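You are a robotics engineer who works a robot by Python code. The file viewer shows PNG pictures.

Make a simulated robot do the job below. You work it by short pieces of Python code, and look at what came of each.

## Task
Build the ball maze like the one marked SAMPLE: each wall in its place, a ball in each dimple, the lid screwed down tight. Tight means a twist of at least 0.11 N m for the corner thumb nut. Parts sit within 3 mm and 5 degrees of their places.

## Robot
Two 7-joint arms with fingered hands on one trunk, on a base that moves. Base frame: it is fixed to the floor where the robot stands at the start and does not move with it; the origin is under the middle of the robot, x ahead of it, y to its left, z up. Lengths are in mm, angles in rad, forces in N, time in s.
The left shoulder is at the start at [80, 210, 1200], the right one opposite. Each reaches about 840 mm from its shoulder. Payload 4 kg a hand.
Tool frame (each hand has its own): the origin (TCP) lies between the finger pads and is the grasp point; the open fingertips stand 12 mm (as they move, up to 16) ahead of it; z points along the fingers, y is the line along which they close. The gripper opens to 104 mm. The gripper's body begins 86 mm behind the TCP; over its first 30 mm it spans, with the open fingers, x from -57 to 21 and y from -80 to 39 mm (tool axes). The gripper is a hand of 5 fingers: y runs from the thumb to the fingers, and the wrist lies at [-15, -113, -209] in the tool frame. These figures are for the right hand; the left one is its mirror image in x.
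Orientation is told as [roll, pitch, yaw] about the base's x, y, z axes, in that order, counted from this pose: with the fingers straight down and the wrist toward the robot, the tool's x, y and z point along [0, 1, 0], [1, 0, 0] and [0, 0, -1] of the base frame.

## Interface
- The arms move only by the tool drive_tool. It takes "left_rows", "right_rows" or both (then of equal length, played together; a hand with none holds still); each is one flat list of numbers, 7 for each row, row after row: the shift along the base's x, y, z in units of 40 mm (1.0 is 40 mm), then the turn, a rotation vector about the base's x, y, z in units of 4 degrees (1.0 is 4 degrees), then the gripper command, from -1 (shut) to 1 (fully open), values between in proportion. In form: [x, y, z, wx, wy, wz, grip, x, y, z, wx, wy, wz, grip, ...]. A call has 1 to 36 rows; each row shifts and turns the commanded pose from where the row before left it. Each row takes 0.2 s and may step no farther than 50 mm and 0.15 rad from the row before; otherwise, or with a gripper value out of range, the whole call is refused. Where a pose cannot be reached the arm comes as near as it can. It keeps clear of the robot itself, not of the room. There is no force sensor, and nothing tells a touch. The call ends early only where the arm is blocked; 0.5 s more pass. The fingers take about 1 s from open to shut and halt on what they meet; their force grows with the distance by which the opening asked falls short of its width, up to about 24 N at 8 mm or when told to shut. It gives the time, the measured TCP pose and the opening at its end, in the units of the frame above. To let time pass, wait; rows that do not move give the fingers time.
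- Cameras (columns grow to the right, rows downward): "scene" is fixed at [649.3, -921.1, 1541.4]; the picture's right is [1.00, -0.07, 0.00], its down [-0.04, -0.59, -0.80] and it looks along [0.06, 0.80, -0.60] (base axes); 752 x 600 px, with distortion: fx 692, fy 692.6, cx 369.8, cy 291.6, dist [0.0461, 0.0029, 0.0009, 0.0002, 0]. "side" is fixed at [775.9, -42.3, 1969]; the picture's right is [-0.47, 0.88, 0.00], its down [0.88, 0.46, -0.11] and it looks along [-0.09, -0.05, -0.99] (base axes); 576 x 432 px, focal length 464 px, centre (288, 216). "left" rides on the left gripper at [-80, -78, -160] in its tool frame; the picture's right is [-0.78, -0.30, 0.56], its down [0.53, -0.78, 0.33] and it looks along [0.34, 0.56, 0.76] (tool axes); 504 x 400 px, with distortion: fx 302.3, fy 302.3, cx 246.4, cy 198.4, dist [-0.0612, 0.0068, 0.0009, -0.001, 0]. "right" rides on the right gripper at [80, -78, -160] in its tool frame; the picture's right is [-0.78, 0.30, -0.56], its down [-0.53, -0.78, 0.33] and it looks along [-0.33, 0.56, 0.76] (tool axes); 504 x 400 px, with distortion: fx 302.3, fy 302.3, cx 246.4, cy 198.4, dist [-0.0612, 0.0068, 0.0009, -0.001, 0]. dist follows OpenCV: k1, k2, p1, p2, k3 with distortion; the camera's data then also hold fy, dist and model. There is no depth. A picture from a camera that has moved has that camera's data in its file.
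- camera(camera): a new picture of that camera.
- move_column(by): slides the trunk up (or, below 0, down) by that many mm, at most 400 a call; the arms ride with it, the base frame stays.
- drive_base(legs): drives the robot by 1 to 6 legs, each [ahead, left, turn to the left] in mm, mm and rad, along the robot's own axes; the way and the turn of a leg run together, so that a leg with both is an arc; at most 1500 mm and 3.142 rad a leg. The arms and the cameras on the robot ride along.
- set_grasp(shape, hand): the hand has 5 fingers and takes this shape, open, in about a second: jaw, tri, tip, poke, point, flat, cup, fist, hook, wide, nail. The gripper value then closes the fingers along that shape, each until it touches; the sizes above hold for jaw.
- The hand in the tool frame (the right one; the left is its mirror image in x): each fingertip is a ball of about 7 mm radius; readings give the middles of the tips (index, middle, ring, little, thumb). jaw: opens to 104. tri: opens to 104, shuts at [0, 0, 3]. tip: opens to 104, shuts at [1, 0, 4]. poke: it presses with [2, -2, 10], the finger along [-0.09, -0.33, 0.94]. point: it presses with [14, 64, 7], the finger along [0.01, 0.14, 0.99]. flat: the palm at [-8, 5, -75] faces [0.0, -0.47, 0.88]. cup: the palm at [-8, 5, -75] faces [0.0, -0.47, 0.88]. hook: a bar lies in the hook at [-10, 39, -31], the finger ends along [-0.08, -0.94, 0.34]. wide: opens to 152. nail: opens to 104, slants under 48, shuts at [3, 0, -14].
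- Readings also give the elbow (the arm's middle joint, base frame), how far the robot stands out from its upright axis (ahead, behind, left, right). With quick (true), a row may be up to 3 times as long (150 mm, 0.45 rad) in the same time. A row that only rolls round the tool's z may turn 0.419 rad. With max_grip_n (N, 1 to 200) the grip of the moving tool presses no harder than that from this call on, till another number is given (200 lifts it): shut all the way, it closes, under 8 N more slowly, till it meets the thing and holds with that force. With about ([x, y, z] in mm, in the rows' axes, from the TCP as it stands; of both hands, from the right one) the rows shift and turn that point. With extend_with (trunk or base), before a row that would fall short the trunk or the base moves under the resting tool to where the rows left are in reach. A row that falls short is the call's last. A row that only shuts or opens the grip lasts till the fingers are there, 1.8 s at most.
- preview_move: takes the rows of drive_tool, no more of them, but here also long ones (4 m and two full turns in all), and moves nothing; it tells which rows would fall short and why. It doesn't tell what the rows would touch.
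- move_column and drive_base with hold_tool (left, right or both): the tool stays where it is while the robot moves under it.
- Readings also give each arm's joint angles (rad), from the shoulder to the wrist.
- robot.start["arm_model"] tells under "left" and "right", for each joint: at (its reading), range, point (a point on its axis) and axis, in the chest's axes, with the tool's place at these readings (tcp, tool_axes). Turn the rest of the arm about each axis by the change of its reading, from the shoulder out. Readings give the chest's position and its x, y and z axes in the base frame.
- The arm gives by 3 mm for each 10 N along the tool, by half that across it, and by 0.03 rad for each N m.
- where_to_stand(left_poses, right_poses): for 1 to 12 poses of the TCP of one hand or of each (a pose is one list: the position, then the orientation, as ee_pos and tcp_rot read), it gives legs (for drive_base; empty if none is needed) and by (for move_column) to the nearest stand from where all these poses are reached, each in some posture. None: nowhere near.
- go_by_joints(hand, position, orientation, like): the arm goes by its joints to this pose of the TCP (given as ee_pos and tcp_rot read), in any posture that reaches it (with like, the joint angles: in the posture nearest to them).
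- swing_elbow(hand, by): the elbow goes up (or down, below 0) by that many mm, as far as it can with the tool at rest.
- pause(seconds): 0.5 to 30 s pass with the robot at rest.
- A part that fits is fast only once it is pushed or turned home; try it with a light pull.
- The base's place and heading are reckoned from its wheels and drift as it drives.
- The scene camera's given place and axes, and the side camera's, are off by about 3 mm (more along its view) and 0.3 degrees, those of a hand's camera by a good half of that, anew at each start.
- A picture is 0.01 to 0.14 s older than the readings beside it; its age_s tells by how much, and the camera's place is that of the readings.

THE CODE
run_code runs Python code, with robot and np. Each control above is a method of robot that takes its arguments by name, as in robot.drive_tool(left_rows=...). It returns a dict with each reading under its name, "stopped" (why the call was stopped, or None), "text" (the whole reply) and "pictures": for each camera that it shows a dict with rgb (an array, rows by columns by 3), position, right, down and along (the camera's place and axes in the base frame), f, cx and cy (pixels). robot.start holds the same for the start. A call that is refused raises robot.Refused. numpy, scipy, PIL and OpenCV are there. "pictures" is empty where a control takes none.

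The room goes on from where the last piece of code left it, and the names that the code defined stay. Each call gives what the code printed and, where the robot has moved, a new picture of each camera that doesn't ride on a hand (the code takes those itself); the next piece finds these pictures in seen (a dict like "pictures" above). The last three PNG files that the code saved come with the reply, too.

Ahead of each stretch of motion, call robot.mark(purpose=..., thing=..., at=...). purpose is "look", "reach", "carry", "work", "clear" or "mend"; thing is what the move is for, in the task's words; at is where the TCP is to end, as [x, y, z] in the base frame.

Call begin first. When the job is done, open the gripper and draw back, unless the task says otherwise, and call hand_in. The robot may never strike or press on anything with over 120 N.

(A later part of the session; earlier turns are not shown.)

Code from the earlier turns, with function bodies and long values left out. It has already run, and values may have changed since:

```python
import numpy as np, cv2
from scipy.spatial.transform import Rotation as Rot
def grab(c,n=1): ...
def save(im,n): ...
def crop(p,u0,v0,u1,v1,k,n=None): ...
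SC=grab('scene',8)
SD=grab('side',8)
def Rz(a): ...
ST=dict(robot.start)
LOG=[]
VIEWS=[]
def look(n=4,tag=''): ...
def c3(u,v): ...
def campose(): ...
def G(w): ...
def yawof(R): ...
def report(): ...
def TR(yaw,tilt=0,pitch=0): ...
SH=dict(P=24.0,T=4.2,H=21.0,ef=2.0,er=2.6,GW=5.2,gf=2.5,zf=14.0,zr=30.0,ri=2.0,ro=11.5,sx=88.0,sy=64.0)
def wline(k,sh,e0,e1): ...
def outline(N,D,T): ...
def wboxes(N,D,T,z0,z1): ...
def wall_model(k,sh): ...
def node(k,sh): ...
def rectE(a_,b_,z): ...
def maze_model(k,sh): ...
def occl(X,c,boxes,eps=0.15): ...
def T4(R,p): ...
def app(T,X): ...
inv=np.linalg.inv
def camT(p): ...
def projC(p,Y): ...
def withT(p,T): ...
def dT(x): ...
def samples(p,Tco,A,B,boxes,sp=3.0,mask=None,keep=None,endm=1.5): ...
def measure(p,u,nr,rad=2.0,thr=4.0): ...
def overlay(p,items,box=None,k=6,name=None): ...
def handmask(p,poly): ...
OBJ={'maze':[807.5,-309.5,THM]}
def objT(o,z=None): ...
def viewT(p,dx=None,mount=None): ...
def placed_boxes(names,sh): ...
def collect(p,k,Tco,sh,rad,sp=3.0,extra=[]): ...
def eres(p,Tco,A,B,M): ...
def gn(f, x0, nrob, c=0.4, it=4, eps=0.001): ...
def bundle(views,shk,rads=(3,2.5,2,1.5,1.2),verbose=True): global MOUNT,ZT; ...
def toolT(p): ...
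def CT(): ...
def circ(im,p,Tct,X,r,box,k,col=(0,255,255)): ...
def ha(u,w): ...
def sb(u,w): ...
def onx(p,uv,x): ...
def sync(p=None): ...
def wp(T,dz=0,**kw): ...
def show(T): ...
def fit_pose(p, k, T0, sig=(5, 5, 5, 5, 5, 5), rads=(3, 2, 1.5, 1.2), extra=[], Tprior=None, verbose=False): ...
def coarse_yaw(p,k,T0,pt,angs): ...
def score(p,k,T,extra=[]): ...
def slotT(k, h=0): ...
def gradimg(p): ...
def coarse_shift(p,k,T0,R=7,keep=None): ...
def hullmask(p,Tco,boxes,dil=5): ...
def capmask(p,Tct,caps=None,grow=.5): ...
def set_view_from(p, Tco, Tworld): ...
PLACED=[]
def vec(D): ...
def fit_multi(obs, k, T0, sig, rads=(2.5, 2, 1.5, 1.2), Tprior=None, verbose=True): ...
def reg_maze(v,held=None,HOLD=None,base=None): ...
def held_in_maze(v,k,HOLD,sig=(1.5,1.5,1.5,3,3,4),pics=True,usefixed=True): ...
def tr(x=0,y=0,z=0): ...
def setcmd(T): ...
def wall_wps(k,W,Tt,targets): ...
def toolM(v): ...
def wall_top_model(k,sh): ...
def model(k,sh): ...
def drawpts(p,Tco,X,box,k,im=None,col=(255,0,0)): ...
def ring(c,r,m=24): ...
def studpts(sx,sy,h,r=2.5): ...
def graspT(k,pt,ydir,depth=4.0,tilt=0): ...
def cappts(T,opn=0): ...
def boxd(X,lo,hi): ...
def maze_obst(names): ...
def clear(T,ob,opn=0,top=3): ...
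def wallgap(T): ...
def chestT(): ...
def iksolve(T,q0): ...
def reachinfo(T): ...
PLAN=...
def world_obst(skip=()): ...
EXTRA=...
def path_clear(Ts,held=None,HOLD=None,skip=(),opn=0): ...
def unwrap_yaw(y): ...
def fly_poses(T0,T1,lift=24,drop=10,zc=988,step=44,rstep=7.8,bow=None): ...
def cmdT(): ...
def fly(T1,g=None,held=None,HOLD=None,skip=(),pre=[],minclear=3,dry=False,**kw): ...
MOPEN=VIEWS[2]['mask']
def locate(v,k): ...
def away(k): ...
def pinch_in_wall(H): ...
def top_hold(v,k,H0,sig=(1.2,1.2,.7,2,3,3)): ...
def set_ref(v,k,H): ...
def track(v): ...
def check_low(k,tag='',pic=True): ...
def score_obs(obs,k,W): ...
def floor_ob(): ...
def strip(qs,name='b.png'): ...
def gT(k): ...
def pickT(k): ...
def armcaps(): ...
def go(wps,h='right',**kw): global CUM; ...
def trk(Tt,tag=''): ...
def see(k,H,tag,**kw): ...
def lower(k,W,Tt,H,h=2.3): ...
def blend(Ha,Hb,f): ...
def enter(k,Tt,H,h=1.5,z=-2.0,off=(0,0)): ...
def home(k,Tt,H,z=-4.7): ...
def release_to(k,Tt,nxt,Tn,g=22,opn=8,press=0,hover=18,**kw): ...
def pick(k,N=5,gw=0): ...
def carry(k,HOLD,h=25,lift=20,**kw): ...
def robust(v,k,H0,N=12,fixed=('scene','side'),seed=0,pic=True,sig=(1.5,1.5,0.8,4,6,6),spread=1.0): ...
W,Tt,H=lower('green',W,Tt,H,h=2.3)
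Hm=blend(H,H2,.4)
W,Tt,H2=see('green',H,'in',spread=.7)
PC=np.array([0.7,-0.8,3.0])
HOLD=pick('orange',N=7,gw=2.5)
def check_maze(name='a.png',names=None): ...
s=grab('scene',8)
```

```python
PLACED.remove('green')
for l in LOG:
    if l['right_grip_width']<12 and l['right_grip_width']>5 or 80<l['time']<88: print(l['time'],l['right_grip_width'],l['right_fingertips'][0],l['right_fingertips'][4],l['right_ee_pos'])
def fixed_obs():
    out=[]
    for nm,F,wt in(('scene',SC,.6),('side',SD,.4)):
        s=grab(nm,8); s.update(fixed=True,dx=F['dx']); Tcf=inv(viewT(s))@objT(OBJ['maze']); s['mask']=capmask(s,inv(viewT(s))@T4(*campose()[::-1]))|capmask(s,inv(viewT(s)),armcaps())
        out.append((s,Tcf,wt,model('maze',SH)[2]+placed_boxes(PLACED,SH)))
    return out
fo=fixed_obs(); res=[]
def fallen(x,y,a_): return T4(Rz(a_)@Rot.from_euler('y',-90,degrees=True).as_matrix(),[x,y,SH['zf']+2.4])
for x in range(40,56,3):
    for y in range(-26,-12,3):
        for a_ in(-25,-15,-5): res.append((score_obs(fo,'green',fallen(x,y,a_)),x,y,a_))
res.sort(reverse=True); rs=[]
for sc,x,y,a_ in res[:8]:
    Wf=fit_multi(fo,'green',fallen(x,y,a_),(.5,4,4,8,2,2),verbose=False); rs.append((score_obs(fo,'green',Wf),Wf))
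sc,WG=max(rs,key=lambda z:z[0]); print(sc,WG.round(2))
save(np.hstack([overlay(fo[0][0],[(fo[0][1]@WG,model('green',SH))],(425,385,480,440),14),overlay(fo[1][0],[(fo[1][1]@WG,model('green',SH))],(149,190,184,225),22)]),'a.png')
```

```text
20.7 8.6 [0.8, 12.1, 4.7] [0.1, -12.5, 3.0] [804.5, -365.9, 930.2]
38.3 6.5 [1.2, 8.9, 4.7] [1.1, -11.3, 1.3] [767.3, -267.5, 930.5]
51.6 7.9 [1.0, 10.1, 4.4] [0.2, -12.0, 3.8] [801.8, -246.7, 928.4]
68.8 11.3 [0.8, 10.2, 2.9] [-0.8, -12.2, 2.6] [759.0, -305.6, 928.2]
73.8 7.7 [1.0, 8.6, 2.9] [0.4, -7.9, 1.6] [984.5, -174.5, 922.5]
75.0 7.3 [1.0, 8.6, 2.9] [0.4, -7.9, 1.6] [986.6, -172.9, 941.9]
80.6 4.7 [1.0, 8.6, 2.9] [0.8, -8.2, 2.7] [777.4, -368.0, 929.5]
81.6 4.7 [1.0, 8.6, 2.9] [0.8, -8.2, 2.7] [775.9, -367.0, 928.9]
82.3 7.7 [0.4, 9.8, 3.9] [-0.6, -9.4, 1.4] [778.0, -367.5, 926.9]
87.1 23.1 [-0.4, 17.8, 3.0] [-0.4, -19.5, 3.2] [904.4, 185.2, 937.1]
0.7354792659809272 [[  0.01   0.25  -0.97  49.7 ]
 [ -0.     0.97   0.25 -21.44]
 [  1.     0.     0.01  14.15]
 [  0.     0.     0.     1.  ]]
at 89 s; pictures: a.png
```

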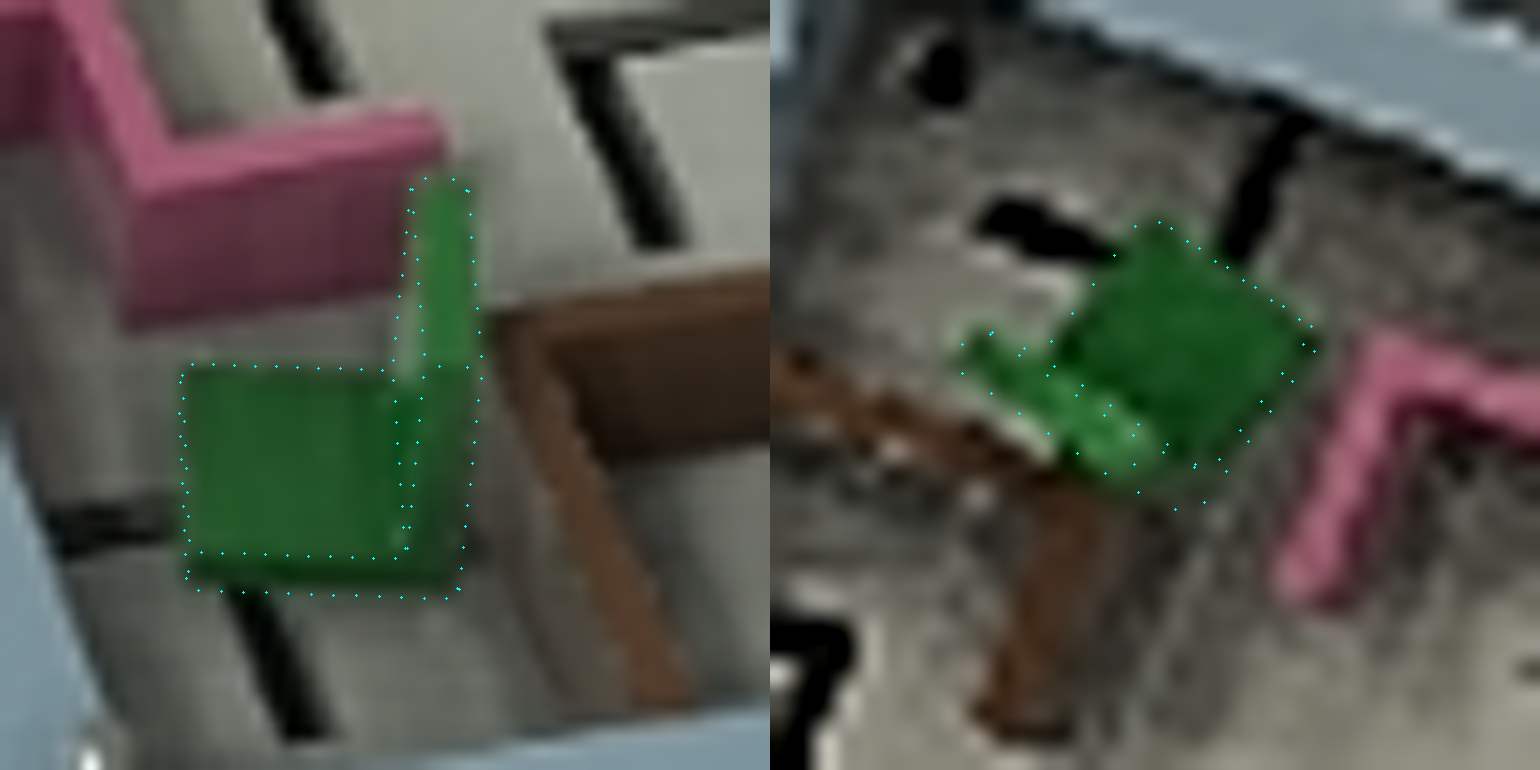

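```python
M=objT(OBJ['maze']); A_,B_,_=wall_model('green',SH); Xg=app(M@WG,A_); EXTRA.append(('fallen',Xg.min(0),Xg.max(0)))
W,Tt,H=carry('orange',HOLD); Hh=H
print(clear(slotT('orange',-4.3)@inv(H),maze_obst(PLACED),3.5,5))
```

```text
rows 16 clear [(7.8, 13, 'held', 'rim'), (16.6, 8, 'held', 'snut'), (19.0, 13, 'held', 'brown'), (20.4, 9, 'held', 'stud')]
t 93.9 tcp [ 854.3 -313.2  959.6] [-0.17 -5.21 94.65] | cam [ 854.4 -313.1  959.2] [-0.21 -5.28 94.66] | cmd [ 855.6 -315.6  958.1] [-0.29 -5.29 94.2 ] 
  w 1.9 tips [1.0, 7.6, 3.9] [-0.5, -9.3, 3.0] elbow [606.9, -317.5, 1119.6] q [0.97, 0.955, -0.22, 0.691, 0.86, -1.963, -1.941] chest z 1309.4
 fit maze n 1237 mad 0.13 sd [0.03 0.02 0.06 0.07 0.04 0.02]
 fit orange n [61, 28] mad 0.2 sd [0.5  0.3  0.74 0.38 1.42 0.67]
  by hold   [-2.93 -2.4  26.17 -0.11 -0.02  0.41] 
  hand only [-3.79  0.52 26.59  3.6   7.49  5.  ] 
  best      [-3.79  0.52 26.59  3.54  7.46  4.97] scores [0.58, 0.58, 0.54, 0.53] 
  hold [0.13 2.01 0.31 3.16 6.74 5.74] [-1.01 11.48 16.52] tipmid [-0.9 11.9 16.1]
  offset(maze axes) [0. 0. 0.]
[(2.0, 'idxtip', 'rim'), (3.6, 'thumbtip', 'rim'), (4.3, 'idx2', 'rim'), (10.8, 'th2', 'rim'), (11.4, 'm1', 'rim')]
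at 94 s; pictures: scene, side, a.png
```

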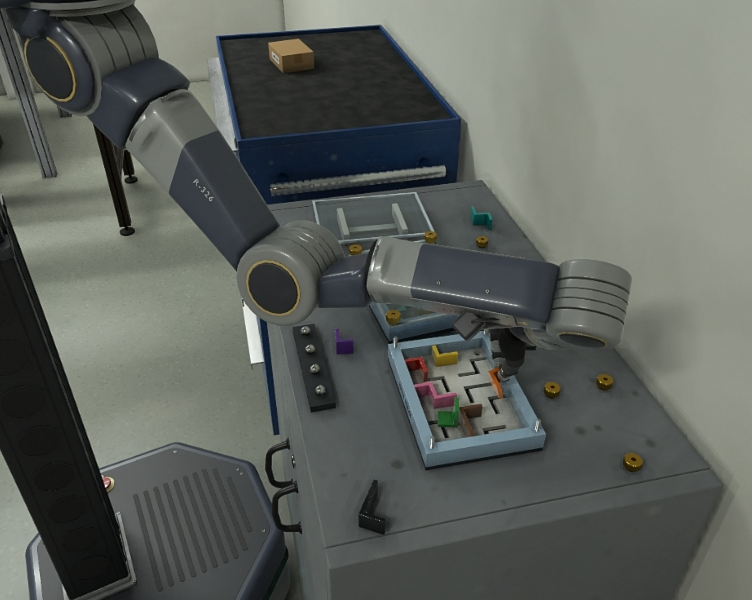

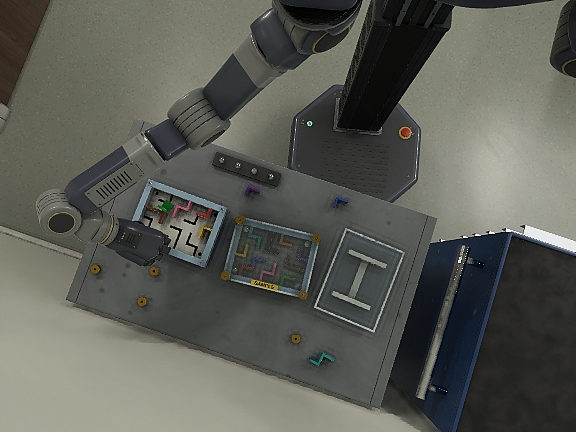

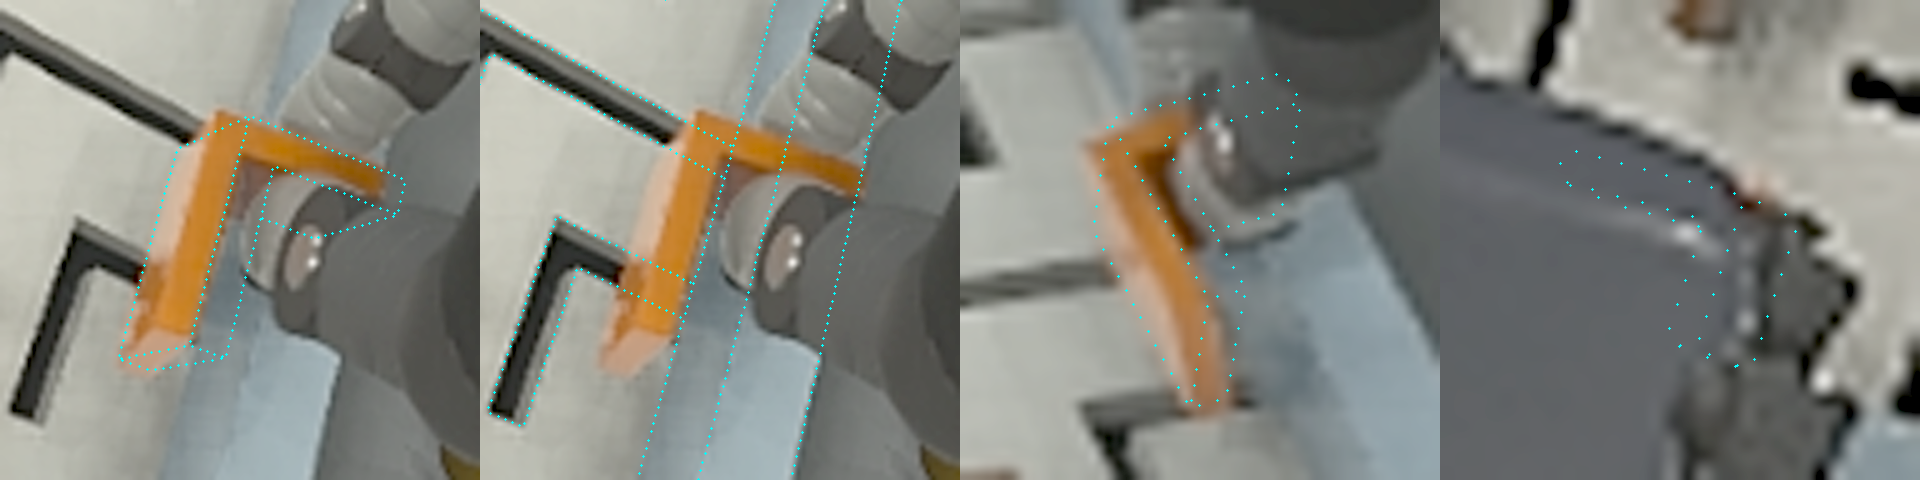

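```python
def swing_search(v,k,H0,angs=range(-30,31,5)):
    Tt=toolM(v); obs=v['obs']; res=[]
    for a_ in angs:
        Hs=tr(*PC)@T4(Rot.from_euler('y',a_,degrees=True).as_matrix(),[0,0,0])@tr(*-PC)@H0
        W=fit_multi(obs,k,Tt@Hs,(1.5,1.5,1.5,5,5,5),rads=(3,2.5,1.5,1.2),verbose=False); res.append((score_obs(obs,k,W),a_,W))
    res.sort(key=lambda z:-z[0]); print([(round(s,2),a_) for s,a_,_ in res[:5]]); return inv(Tt)@res[0][2]
H=swing_search(VIEWS[-1],'orange',HOLD); W,Tt,H=robust(VIEWS[-1],'orange',H,spread=.6); Hh=H
Tp=slotT('orange',-4.3)@inv(H); print(clear(Tp,maze_obst(PLACED),3.5,5),reachinfo(M@Tp),wallgap(M@Tp))
```

```text
[(0.8, -20), (0.8, -15), (0.79, -10), (0.78, -5), (0.66, -25)]
 fit orange n [93, 44] mad 0.16 sd [0.36 0.15 0.61 0.33 0.75 0.35]
  by hold   [-3.66  2.55 22.79 15.56  3.21  2.1 ] 
  hand only [-3.68  2.46 22.9  15.54  3.43  2.11] 
  best      [-3.71  2.5  22.85 15.48  3.43  2.16] scores [0.8, 0.8, 0.8, 0.8] 
  hold [ 0.23  3.97 -3.44 15.16  2.79  3.01] [-0.6  13.73 17.97] tipmid [-0.5 14.  17.4]
[(-0.7, 'idxtip', 'rim'), (-0.1, 'thumbtip', 'rim'), (3.4, 'idx2', 'rim'), (7.5, 'th2', 'rim'), (11.1, 'm1', 'rim')] 600 (105, 'wrist')
at 94 s; pictures: a.png
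```

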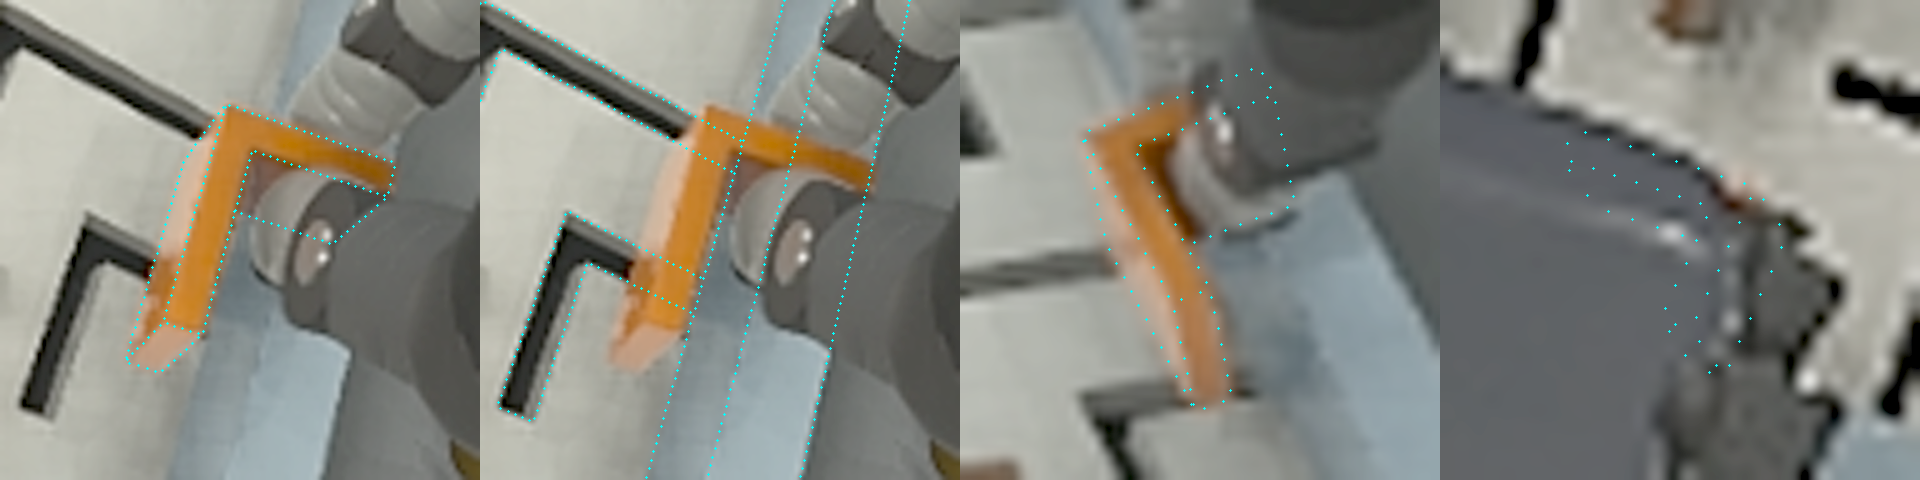

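```python
def Rx4(a_): return T4(Rot.from_euler('x',a_,degrees=True).as_matrix(),[0,0,0])
def Ry4(a_): return T4(Rot.from_euler('y',a_,degrees=True).as_matrix(),[0,0,0])
def swing_of(W): return np.degrees(np.arctan2(W[2,1],W[2,2]))
th=swing_of(W); print(th)
setcmd(M@Tt)
go([wp(M@tr(0,-1.5,20)@slotT('orange')@Rx4(th)@inv(H)),wp(M@tr(0,-.8,6)@slotT('orange')@Rx4(th)@inv(H),step=8),wp(M@tr(0,-.3,3.2)@slotT('orange')@Rx4(th)@inv(H)),dict()]); report()
W,Tt,H=see('orange',H,'low',spread=.8)
```

```text
15.561135874660202
t 95.4 tcp [ 853.2 -316.9  940.6] [-0.57 -2.06 92.13] | cam [ 853.6 -318.5  940. ] [-0.52 -2.11 92.12] | cmd [ 852.4 -315.8  939.6] [-0.47 -2.18 92.02] 
  w 3.6 tips [1.0, 7.6, 3.9] [-0.1, -10.1, 3.2] elbow [598.9, -313.2, 1110.2] q [0.979, 0.901, -0.232, 0.744, 0.822, -1.906, -1.922] chest z 1309.4
 fit maze n 1301 mad 0.12 sd [0.02 0.02 0.05 0.06 0.04 0.02]
 fit orange n [88, 39] mad 0.13 sd [0.34 0.14 0.62 0.31 0.77 0.36]
  by hold   [ 1.16  0.75  3.12 15.58 -0.08  0.01] 
  hand only [ 0.66  0.88  3.14 15.78  1.68 -0.94] 
  best      [ 0.64  0.94  3.07 15.79  1.66 -0.96] scores [0.8, 0.8, 0.8, 0.8] 
  hold [-0.29  4.13 -3.47 15.29  4.53  2.02] [-0.87 13.62 18.01] tipmid [-0.4 13.7 17.4]
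  offset(maze axes) [ 1.12  1.04 -0.08]
at 95 s; pictures: scene, side, a.png
```

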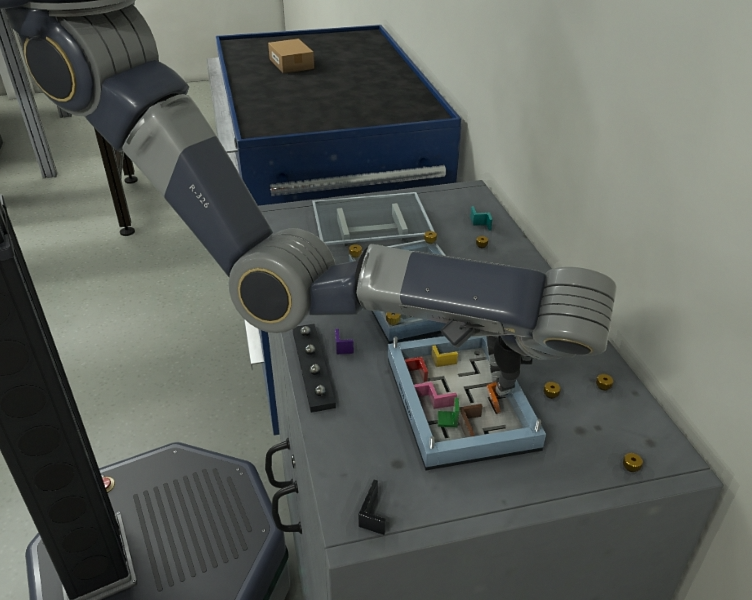

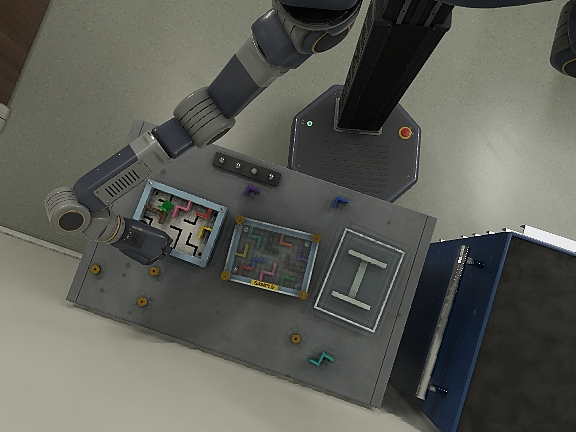

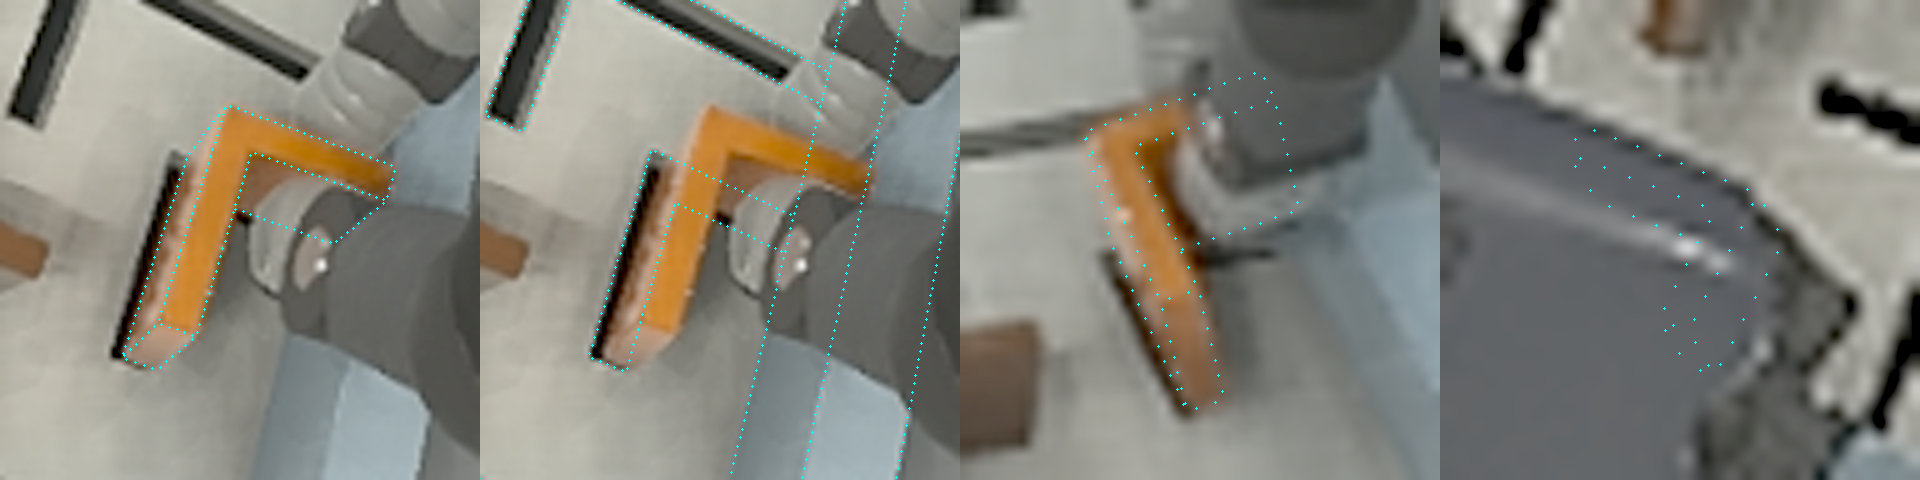

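```python
H=blend(Hh,H,.75); W=Tt@H; th=swing_of(W); setcmd(M@Tt); S=slotT('orange')
go([wp(M@tr(0,0,2.2)@S@Rx4(th)@inv(H)),dict(),wp(M@tr(0,0,-1.8)@S@Rx4(th)@inv(H),step=2)]); report()
W,Tt,H2=see('orange',H,'in',spread=1)
```

```text
t 96.7 tcp [ 852.  -318.6  934.8] [-0.4  -1.03 92.59] | cam [ 852.8 -315.9  934.6] [-0.37 -1.16 92.64] | cmd [ 852.5 -315.5  934.6] [-0.61 -0.8  92.57] 
  w 3.5 tips [1.0, 7.6, 3.9] [-0.4, -8.8, 3.3] elbow [598.3, -314.9, 1108.5] q [0.976, 0.894, -0.243, 0.749, 0.81, -1.897, -1.927] chest z 1309.4
 fit maze n 1303 mad 0.11 sd [0.02 0.02 0.05 0.06 0.03 0.02]
 fit orange n [70, 34] mad 0.15 sd [0.51 0.36 0.68 0.8  1.15 0.4 ]
  by hold   [ 0.47 -0.16 -2.05 15.44  0.36 -0.06] 
  hand only [ 0.24 -0.09 -1.91 15.72  1.95  0.23] 
  best      [ 0.16  0.09 -2.03 15.97  2.02  0.22] scores [0.82, 0.82, 0.81, 0.81] 
  hold [-0.48  4.33 -3.43 15.77  5.76  2.53] [-1.   13.57 17.9 ] tipmid [-1.2 13.8 17.2]
  offset(maze axes) [ 1.74  1.   -0.36]
at 97 s; pictures: scene, side, a.png
```

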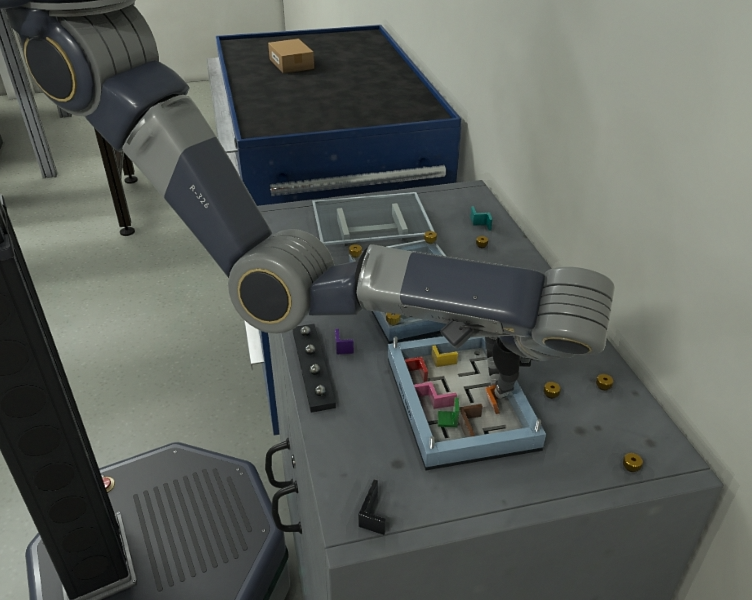

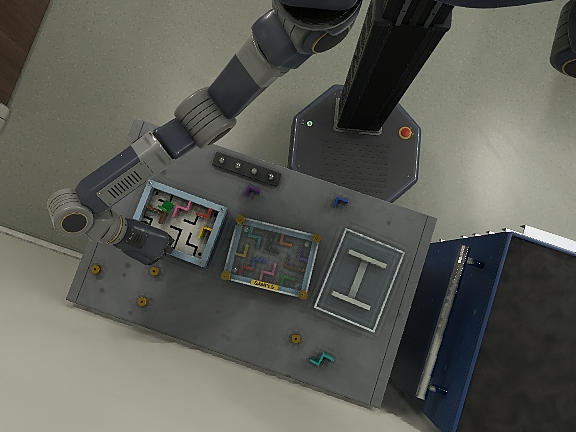

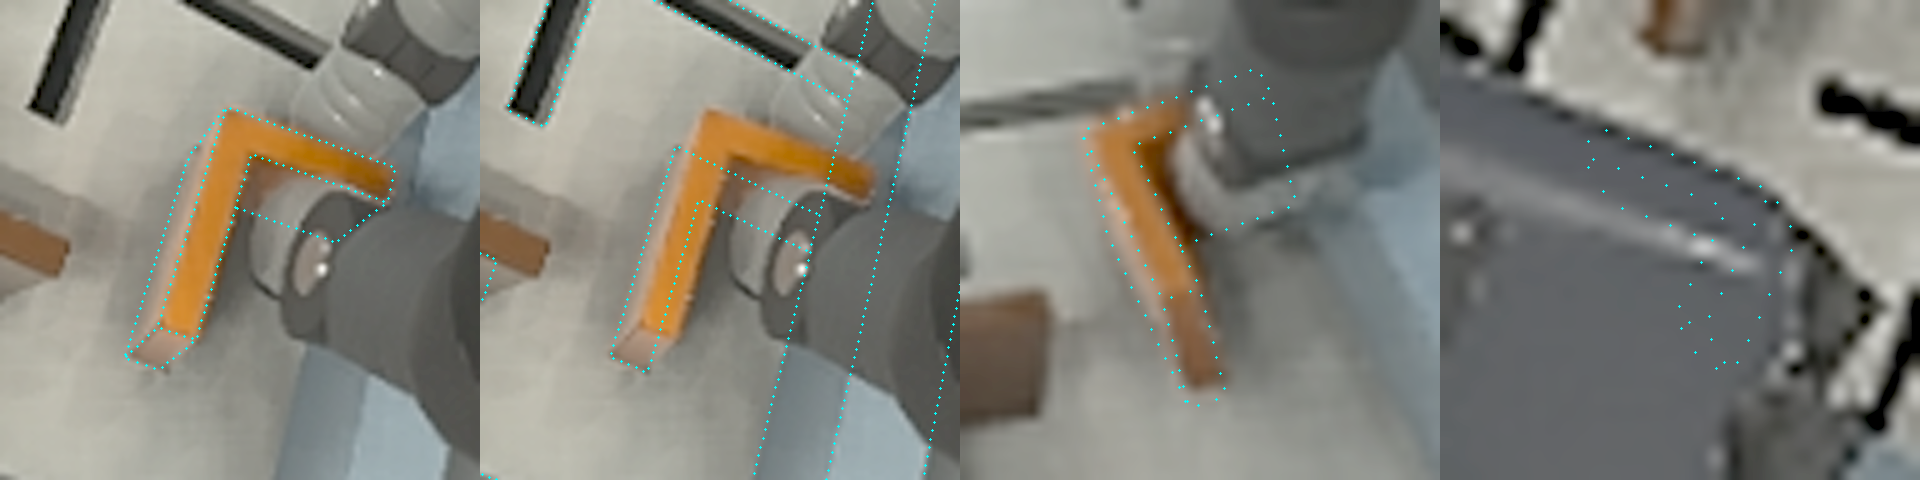

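```python
robot.mark(purpose='work',thing='orange wall',at=[857,-315,929])
H=blend(H,H2,.6); W=Tt@H; c=app(inv(H),np.array([0.4,-1.0,3.5])); print(c); setcmd(M@Tt)
T1=tr(0,0,-2)@S@Rx4(swing_of(W))@inv(H); wps=[]
for a_,z in((11,-2.5),(6,-3.0),(2,-3.6),(0,-4.2)):
    d=app(tr(0,0,z)@S@Rx4(a_),c)-app(T1@H,c); wps.append(wp(M@tr(*d)@T1))
go(wps); report()
Hs=inv(toolM(VIEWS[-1]))  # placeholder, replaced below
v=look(4,'orange swung'); Hg=tr(*PC)@T4(Rot.from_euler('y',15,degrees=True).as_matrix(),[0,0,0])@tr(*-PC)@H
reg_maze(v,'orange',Hg); W,Tt,H2=robust(v,'orange',Hg,N=20,spread=1.3)
```

```text
[-0.69534229 13.73659389 17.38419737]
t 98.0 tcp [ 858.2 -315.4  930.3] [-0.63  0.52 92.53] | cam [ 858.6 -315.8  929.5] [-0.63  0.38 92.69] | cmd [ 857.7 -314.6  929. ] [-0.4   0.18 92.26] 
  w 3.3 tips [0.9, 7.1, 4.3] [-0.4, -8.8, 3.3] elbow [601.2, -312.1, 1110.0] q [0.962, 0.895, -0.253, 0.738, 0.794, -1.868, -1.927] chest z 1309.4
 fit maze n 1446 mad 0.12 sd [0.02 0.02 0.04 0.05 0.03 0.02]
 fit orange n [69, 33] mad 0.24 sd [0.44 0.42 0.59 0.85 1.03 0.51]
  by hold   [-0.05  0.54 -4.39  0.95  1.03  0.06] 
  hand only [-0.31  0.95 -4.36  1.03  0.26 -0.85] 
  best      [-0.23  0.76 -4.25  0.7   0.13 -0.87] scores [0.7, 0.7, 0.7, 0.7] 
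  hold [-0.48 -0.68 -0.44  0.32  5.11  1.92] [-0.67 13.28 17.87] tipmid [-0.6 13.7 17.1]
at 98 s; pictures: scene, side, a.png
```

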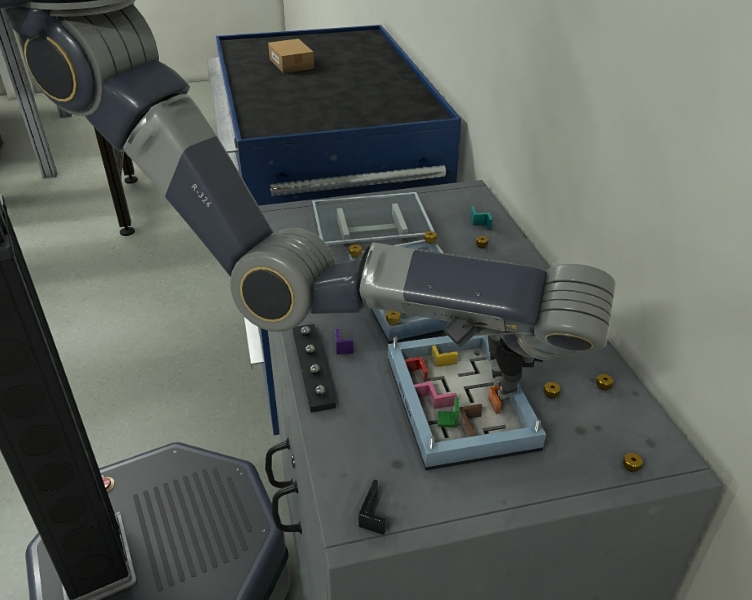

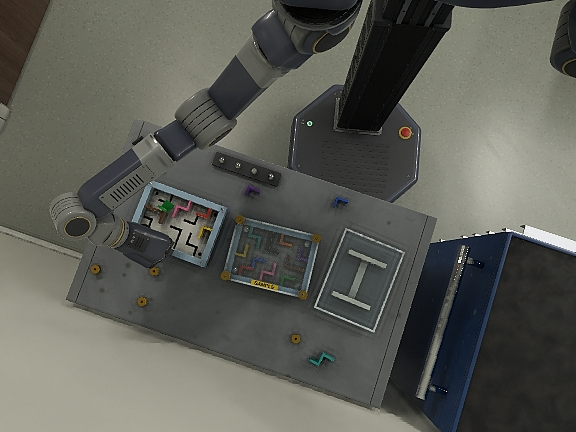

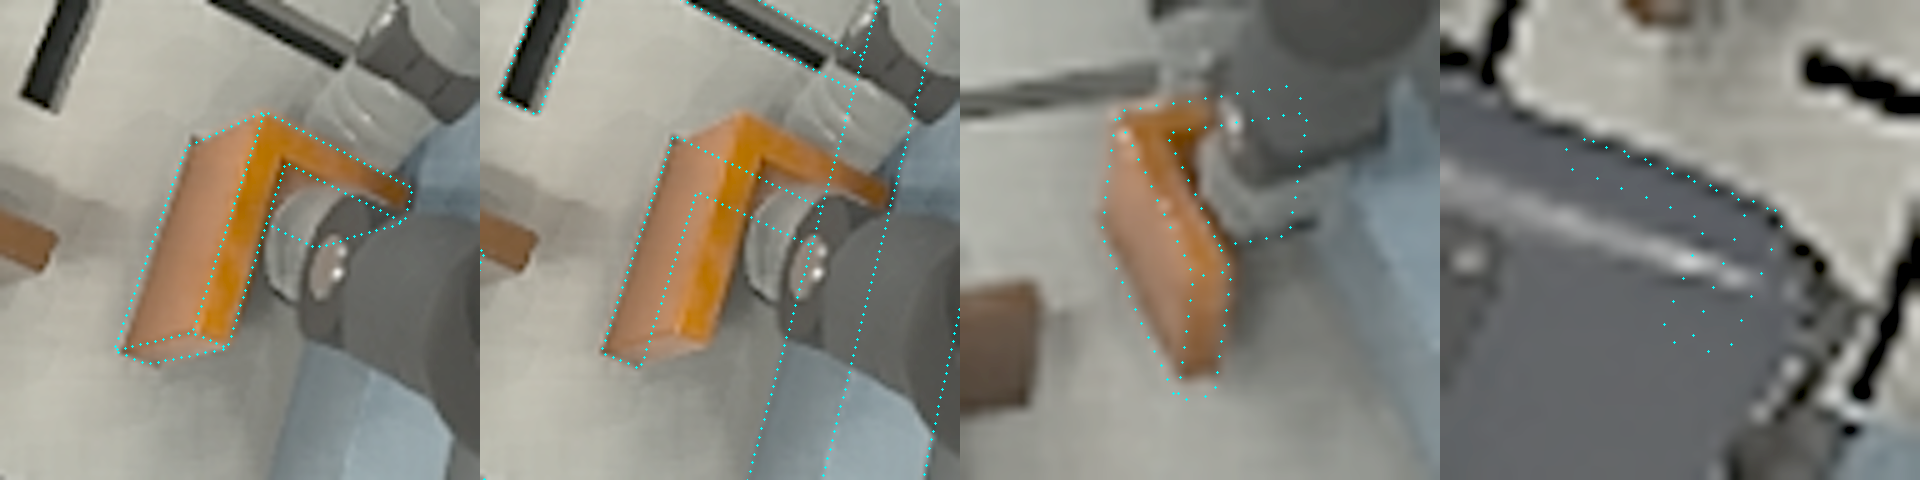

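```python
def release(k,Tt,opn=11,press=0,shift=(0,0)):
    M=objT(OBJ['maze']); setcmd(M@Tt)
    if press>0: go([wp(tr(0,0,-press)@cmdT())],check=False)
    robot.mark(purpose='clear',thing=k+' wall',at=[float(x) for x in cmdT()[:3,3]+[0,0,24]])
    go([dict(g=G(opn))]); t=np.array(ST['right_fingertips']); print('released: w',ST['right_grip_width'],'tip gap',round(np.linalg.norm(t[0]-t[4])-14.4,1),t[[0,4]].tolist())
    v=look(2,k+' open'); crop(v,185,190,295,300,5,'b.png'); PLACED.append(k)
release('orange',Tt,12)
ROFF=Rot.from_rotvec([-6,0,3],degrees=True).as_matrix(); PC=np.array([1.0,-1.5,3.3])
for tp,tq in((-45,25),(-50,22),(-55,22)):
    g=graspT('green',(23.3,0),90,5.0,90+tp); Tp=WG@g
    Tq=slotT('green',-4.2)@graspT('green',(23.3,0),90,5.0,tq)
    print(tp,'pick',clear(Tp,maze_obst(PLACED),7,4),path_clear([M@Tp],skip=('fallen',),opn=7),reachinfo(M@Tp),round(yawof(M@Tp)),iksolve(M@Tp,ST['right_joint angles']))
    print('   place',clear(Tq,maze_obst(PLACED),4,5),reachinfo(M@Tq),iksolve(M@Tq,ST['right_joint angles']))
```

```text
released: w 12.1 tip gap 12.5 [[1.2, 13.2, 3.6], [0.1, -13.7, 2.8]]
-45 pick [(1.8, 'idxtip', 'brown'), (3.8, 'idxtip', 'brown'), (9.0, 'thumbtip', 'pink'), (9.0, 'thumbtip', 'pink')] [(1.8, 0, 'idxtip', 'brown'), (9.0, 0, 'thumbtip', 'pink'), (17.6, 0, 'cam', 'snut'), (18.3, 0, 'thumbtip', 'rim')] 345 -5 (array([ 0.88974422, -0.03092819, -0.44934039,  1.78798027, -0.77372335, -0.998126  , -0.04351809]), True)
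   place [(-2.8, 'thumbtip', 'rim'), (0.5, 'idxtip', 'brown'), (3.5, 'th2', 'rim'), (3.8, 'th2', 'stud'), (4.6, 'idx2', 'brown')] 438 (array([ 1.16901644,  0.38877691,  0.14014522,  1.37809149,  0.76481195, -1.60977274, -0.73026266]), True)
-50 pick [(1.8, 'idxtip', 'brown'), (3.8, 'idxtip', 'brown'), (8.4, 'thumbtip', 'pink'), (8.4, 'thumbtip', 'pink')] [(1.8, 0, 'idxtip', 'brown'), (4.6, 0, 'cam', 'snut'), (8.4, 0, 'thumbtip', 'pink'), (18.0, 0, 'thumbtip', 'rim')] 354 -5 (array([ 0.90974837, -0.03898006, -0.51132742,  1.75168699, -0.90059972, -0.9931668 ,  0.00872945]), True)
   place [(-2.7, 'thumbtip', 'rim'), (0.5, 'idxtip', 'brown'), (3.9, 'th2', 'rim'), (4.9, 'idx2', 'brown'), (5.4, 'th2', 'stud')] 429 (array([ 1.16155529,  0.36688133,  0.12892874,  1.42225864,  0.74223594, -1.5859935 , -0.73856123]), True)
-55 pick [(1.7, 'idxtip', 'brown'), (3.8, 'idxtip', 'brown'), (7.7, 'thumbtip', 'pink'), (7.7, 'thumbtip', 'pink')] [(-5.7, 0, 'cam', 'snut'), (1.7, 0, 'idxtip', 'brown'), (3.0, 0, 'cam', 'sample'), (7.7, 0, 'thumbtip', 'pink')] 364 -4 (array([ 0.94243888, -0.04415095, -0.5805366 ,  1.7094195 , -1.02402257, -0.99395856,  0.06001697]), True)
   place [(-2.7, 'thumbtip', 'rim'), (0.5, 'idxtip', 'brown'), (3.9, 'th2', 'rim'), (4.9, 'idx2', 'brown'), (5.4, 'th2', 'stud')] 429 (array([ 1.16155529,  0.36688133,  0.12892874,  1.42225864,  0.74223594, -1.5859935 , -0.73856123]), True)
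at 99 s; pictures: scene, side, b.png
```

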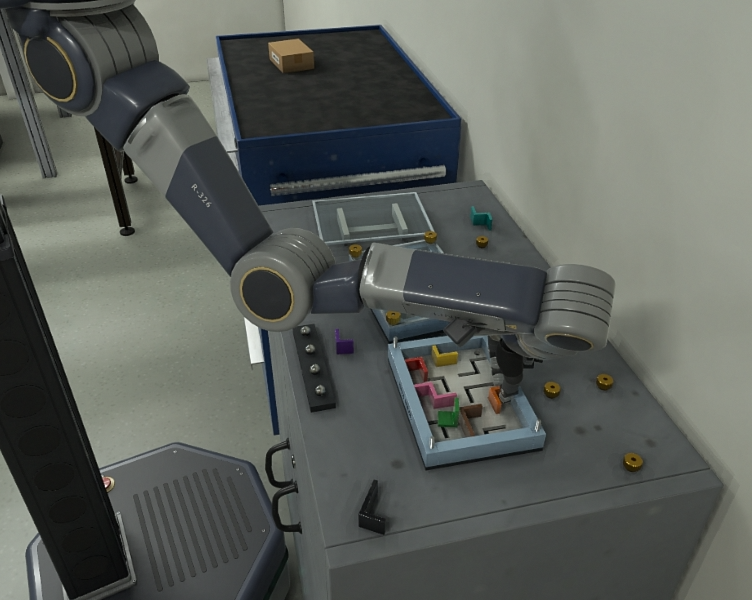

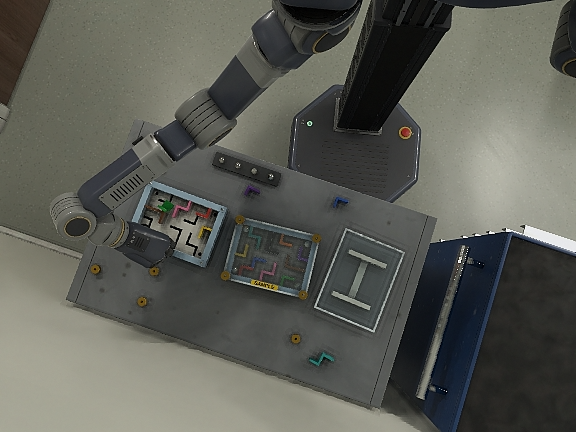

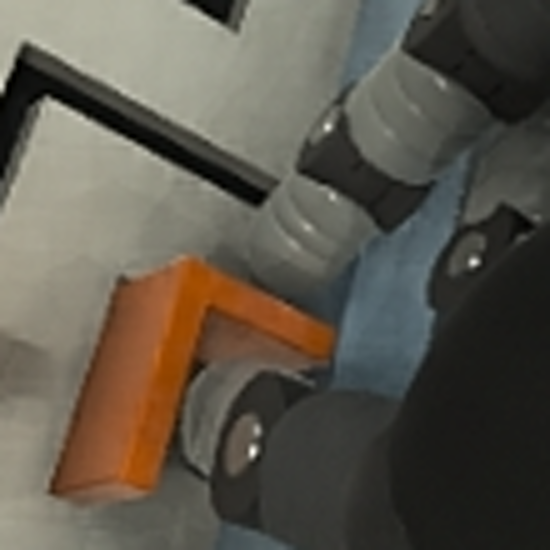

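```python
PLAN['green']=((23.2,0),90,45)
Tg=M@WG@gT('green')
robot.mark(purpose='mend',thing='green wall',at=[float(x) for x in Tg[:3,3]])
fly(tr(0,0,17)@Tg,G(17),zc=980)
def see_static(k,W0,tag,mask=None,sig=(2,2,2,4,4,4),extra_mask=True):
    v=look(4,tag); v['placed']=list(PLACED); v['dx']=np.zeros(6); T0=inv(viewT(v))@objT(OBJ['maze']); mask=MOPEN if mask is None else mask
    v['mask']=mask|hullmask(v,T0@W0,model(k,SH)[2],9)
    v['Tm']=fit_pose(v,'maze',coarse_shift(v,'maze',T0),sig=(5,5,3,.3,.3,1),Tprior=T0,verbose=True); set_view_from(v,v['Tm'],objT(OBJ['maze']))
    vv=dict(v); vv['mask']=mask; return v,(vv,v['Tm'],1.0,model('maze',SH)[2]+placed_boxes(PLACED,SH))
v,o=see_static('green',WG,'green fallen')
WG2=fit_multi([o]+fo,'green',WG,(.4,2,2,4,1.5,1.5)); print(vec(inv(WG)@WG2).round(2),v['dx'].round(2))
overlay(v,[(v['Tm']@WG2,model('green',SH)),(v['Tm'],model('maze',SH))],(110,150,330,370),6,'a.png');
```

```text
rows 18 clear [(5.6, 15, 'thumbtip', 'fallen'), (18.9, 15, 'idxtip', 'brown'), (21.5, 15, 'thumbtip', 'pink'), (26.7, 15, 'thumbtip', 'rim')]
t 103.9 tcp [ 793.2 -343.2  957.9] [-44.86  -6.53  -5.21] | cam [ 797.3 -345.1  959. ] [-44.88  -6.63  -5.15] | cmd [ 795.  -344.1  958.3] [-44.75  -6.48  -5.06] 
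  w 17.2 tips [0.3, 15.5, 4.0] [-0.4, -15.8, 2.6] elbow [388.4, -183.9, 1009.7] q [0.709, -0.021, -0.276, 1.843, -0.749, -1.049, -0.082] chest z 1309.3
 fit maze n 1111 mad 0.12 sd [0.06 0.03 0.04 0.03 0.02 0.02]
 fit green n [76, 82, 30] mad 0.22 sd [0.16 0.18 0.21 0.49 0.51 0.55]
[-0.03 -0.18 -0.13 -0.6   0.52  0.15] [-0.28  1.76 -1.75 -0.03  0.06 -0.02]
at 104 s; pictures: scene, side, a.png
```

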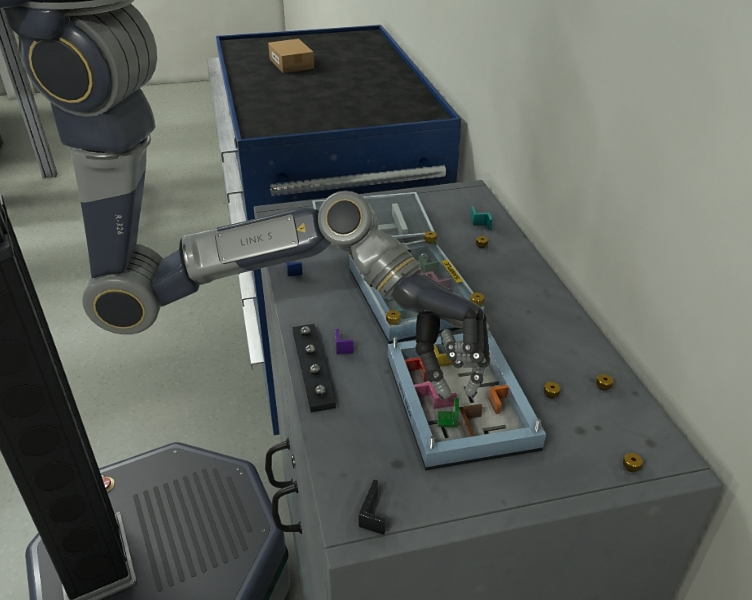

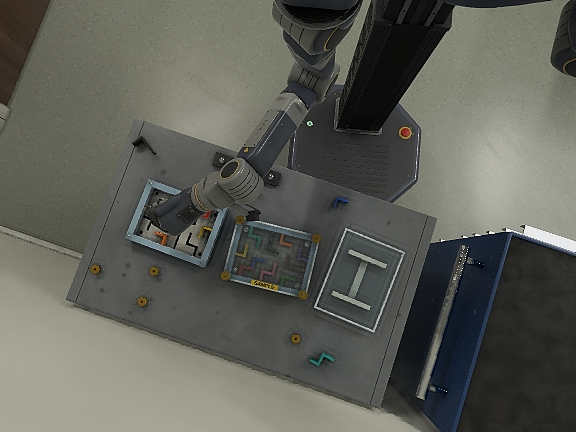

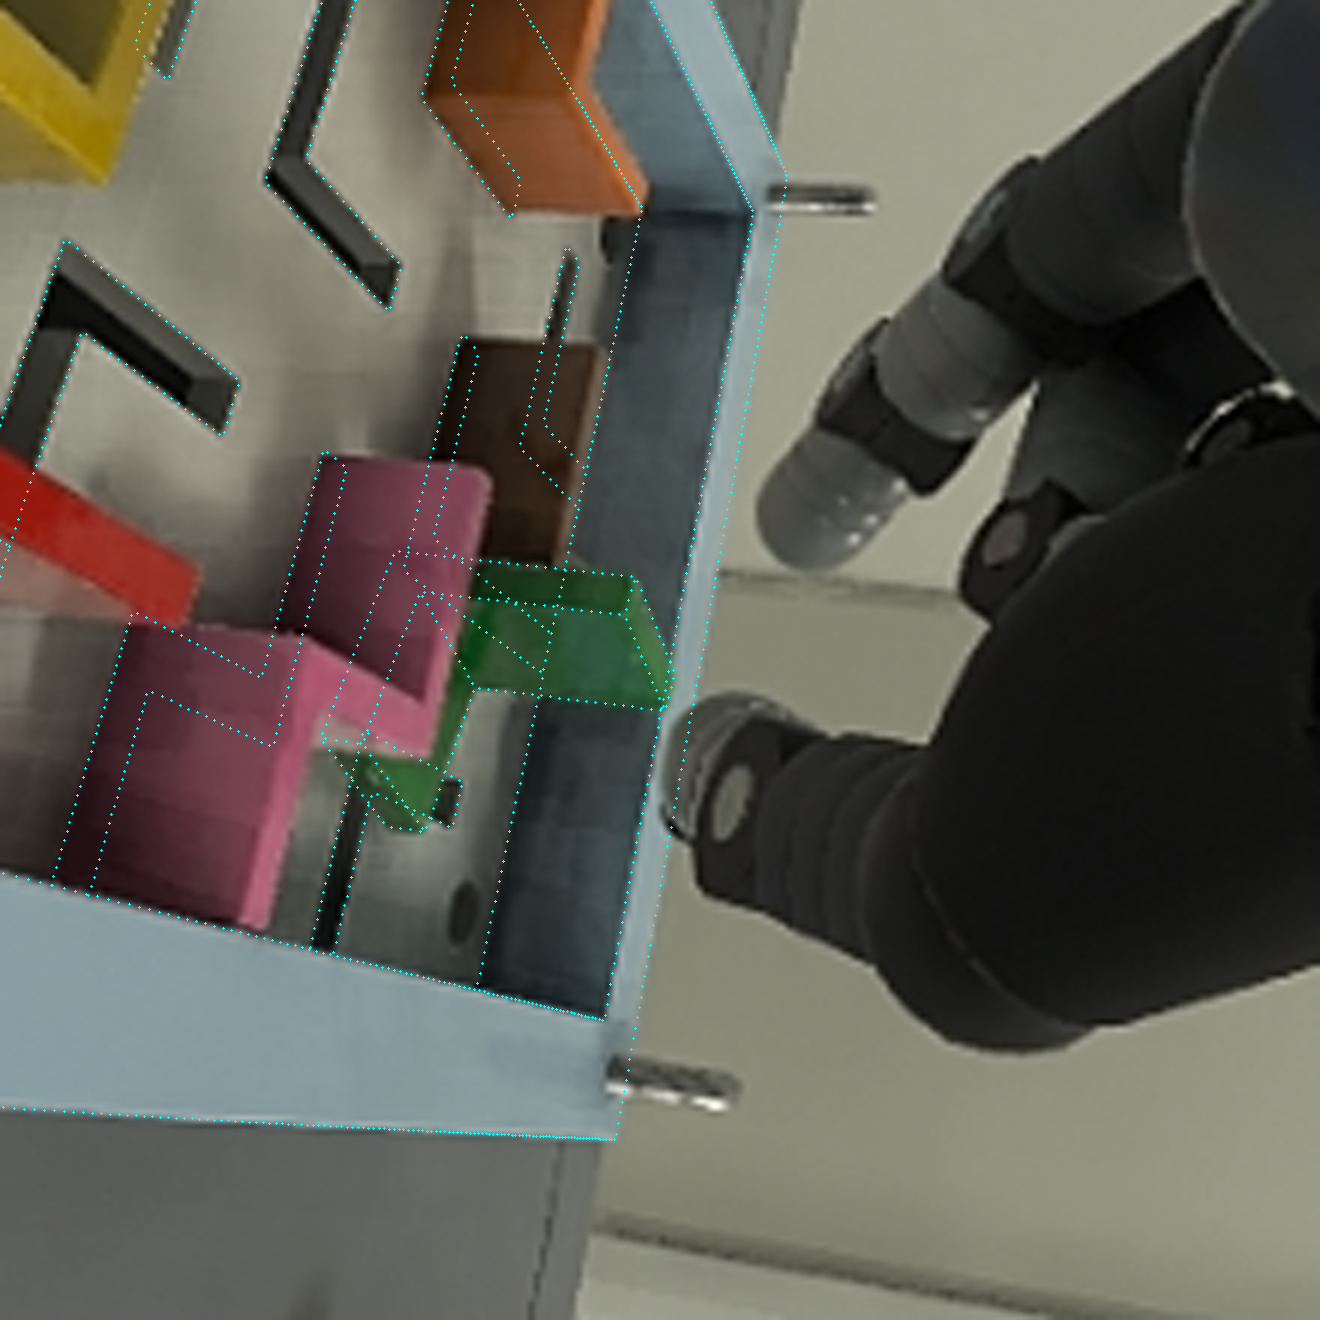

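```python
WG=WG2
gG=graspT('green',(22.4,0),90,4.8,45)
_gT=gT
def gT(k): return gG if k=='green' else _gT(k)
setcmd(M@toolM(v)); go([wp(M@WG@gG,step=8),dict()]); report()
v,o=see_static('green',WG,'green at'); Tt=toolM(v); e=app(inv(WG)@Tt,PC); print('pinch centre in wall',e.round(2),'tips',app(inv(WG)@Tt,v['tips'][[0,4]]).round(1).tolist())
im=overlay(v,[(v['Tm']@WG,model('green',SH))],(170,190,300,320),6)
s=grab('scene',6); save(np.hstack([im,crop(s,415,370,493,448,10)]),'a.png')
```

```text
t 104.9 tcp [ 796.2 -345.9  939.2] [-44.4   -6.42  -5.67] | cam [ 796.1 -345.9  940. ] [-44.48  -6.52  -5.64] | cmd [ 795.  -345.1  940.6] [-44.22  -6.34  -5.72] 
  w 17.2 tips [0.3, 15.5, 4.0] [-0.4, -15.8, 2.6] elbow [387.9, -178.1, 1013.3] q [0.71, -0.033, -0.269, 1.791, -0.771, -1.004, -0.03] chest z 1309.3
 fit maze n 1000 mad 0.15 sd [0.07 0.03 0.03 0.03 0.02 0.02]
pinch centre in wall [22.24  0.97 15.47] tips [[24.2, 17.9, 15.1], [22.1, -13.4, 14.5]]
at 105 s; pictures: scene, side, a.png
```

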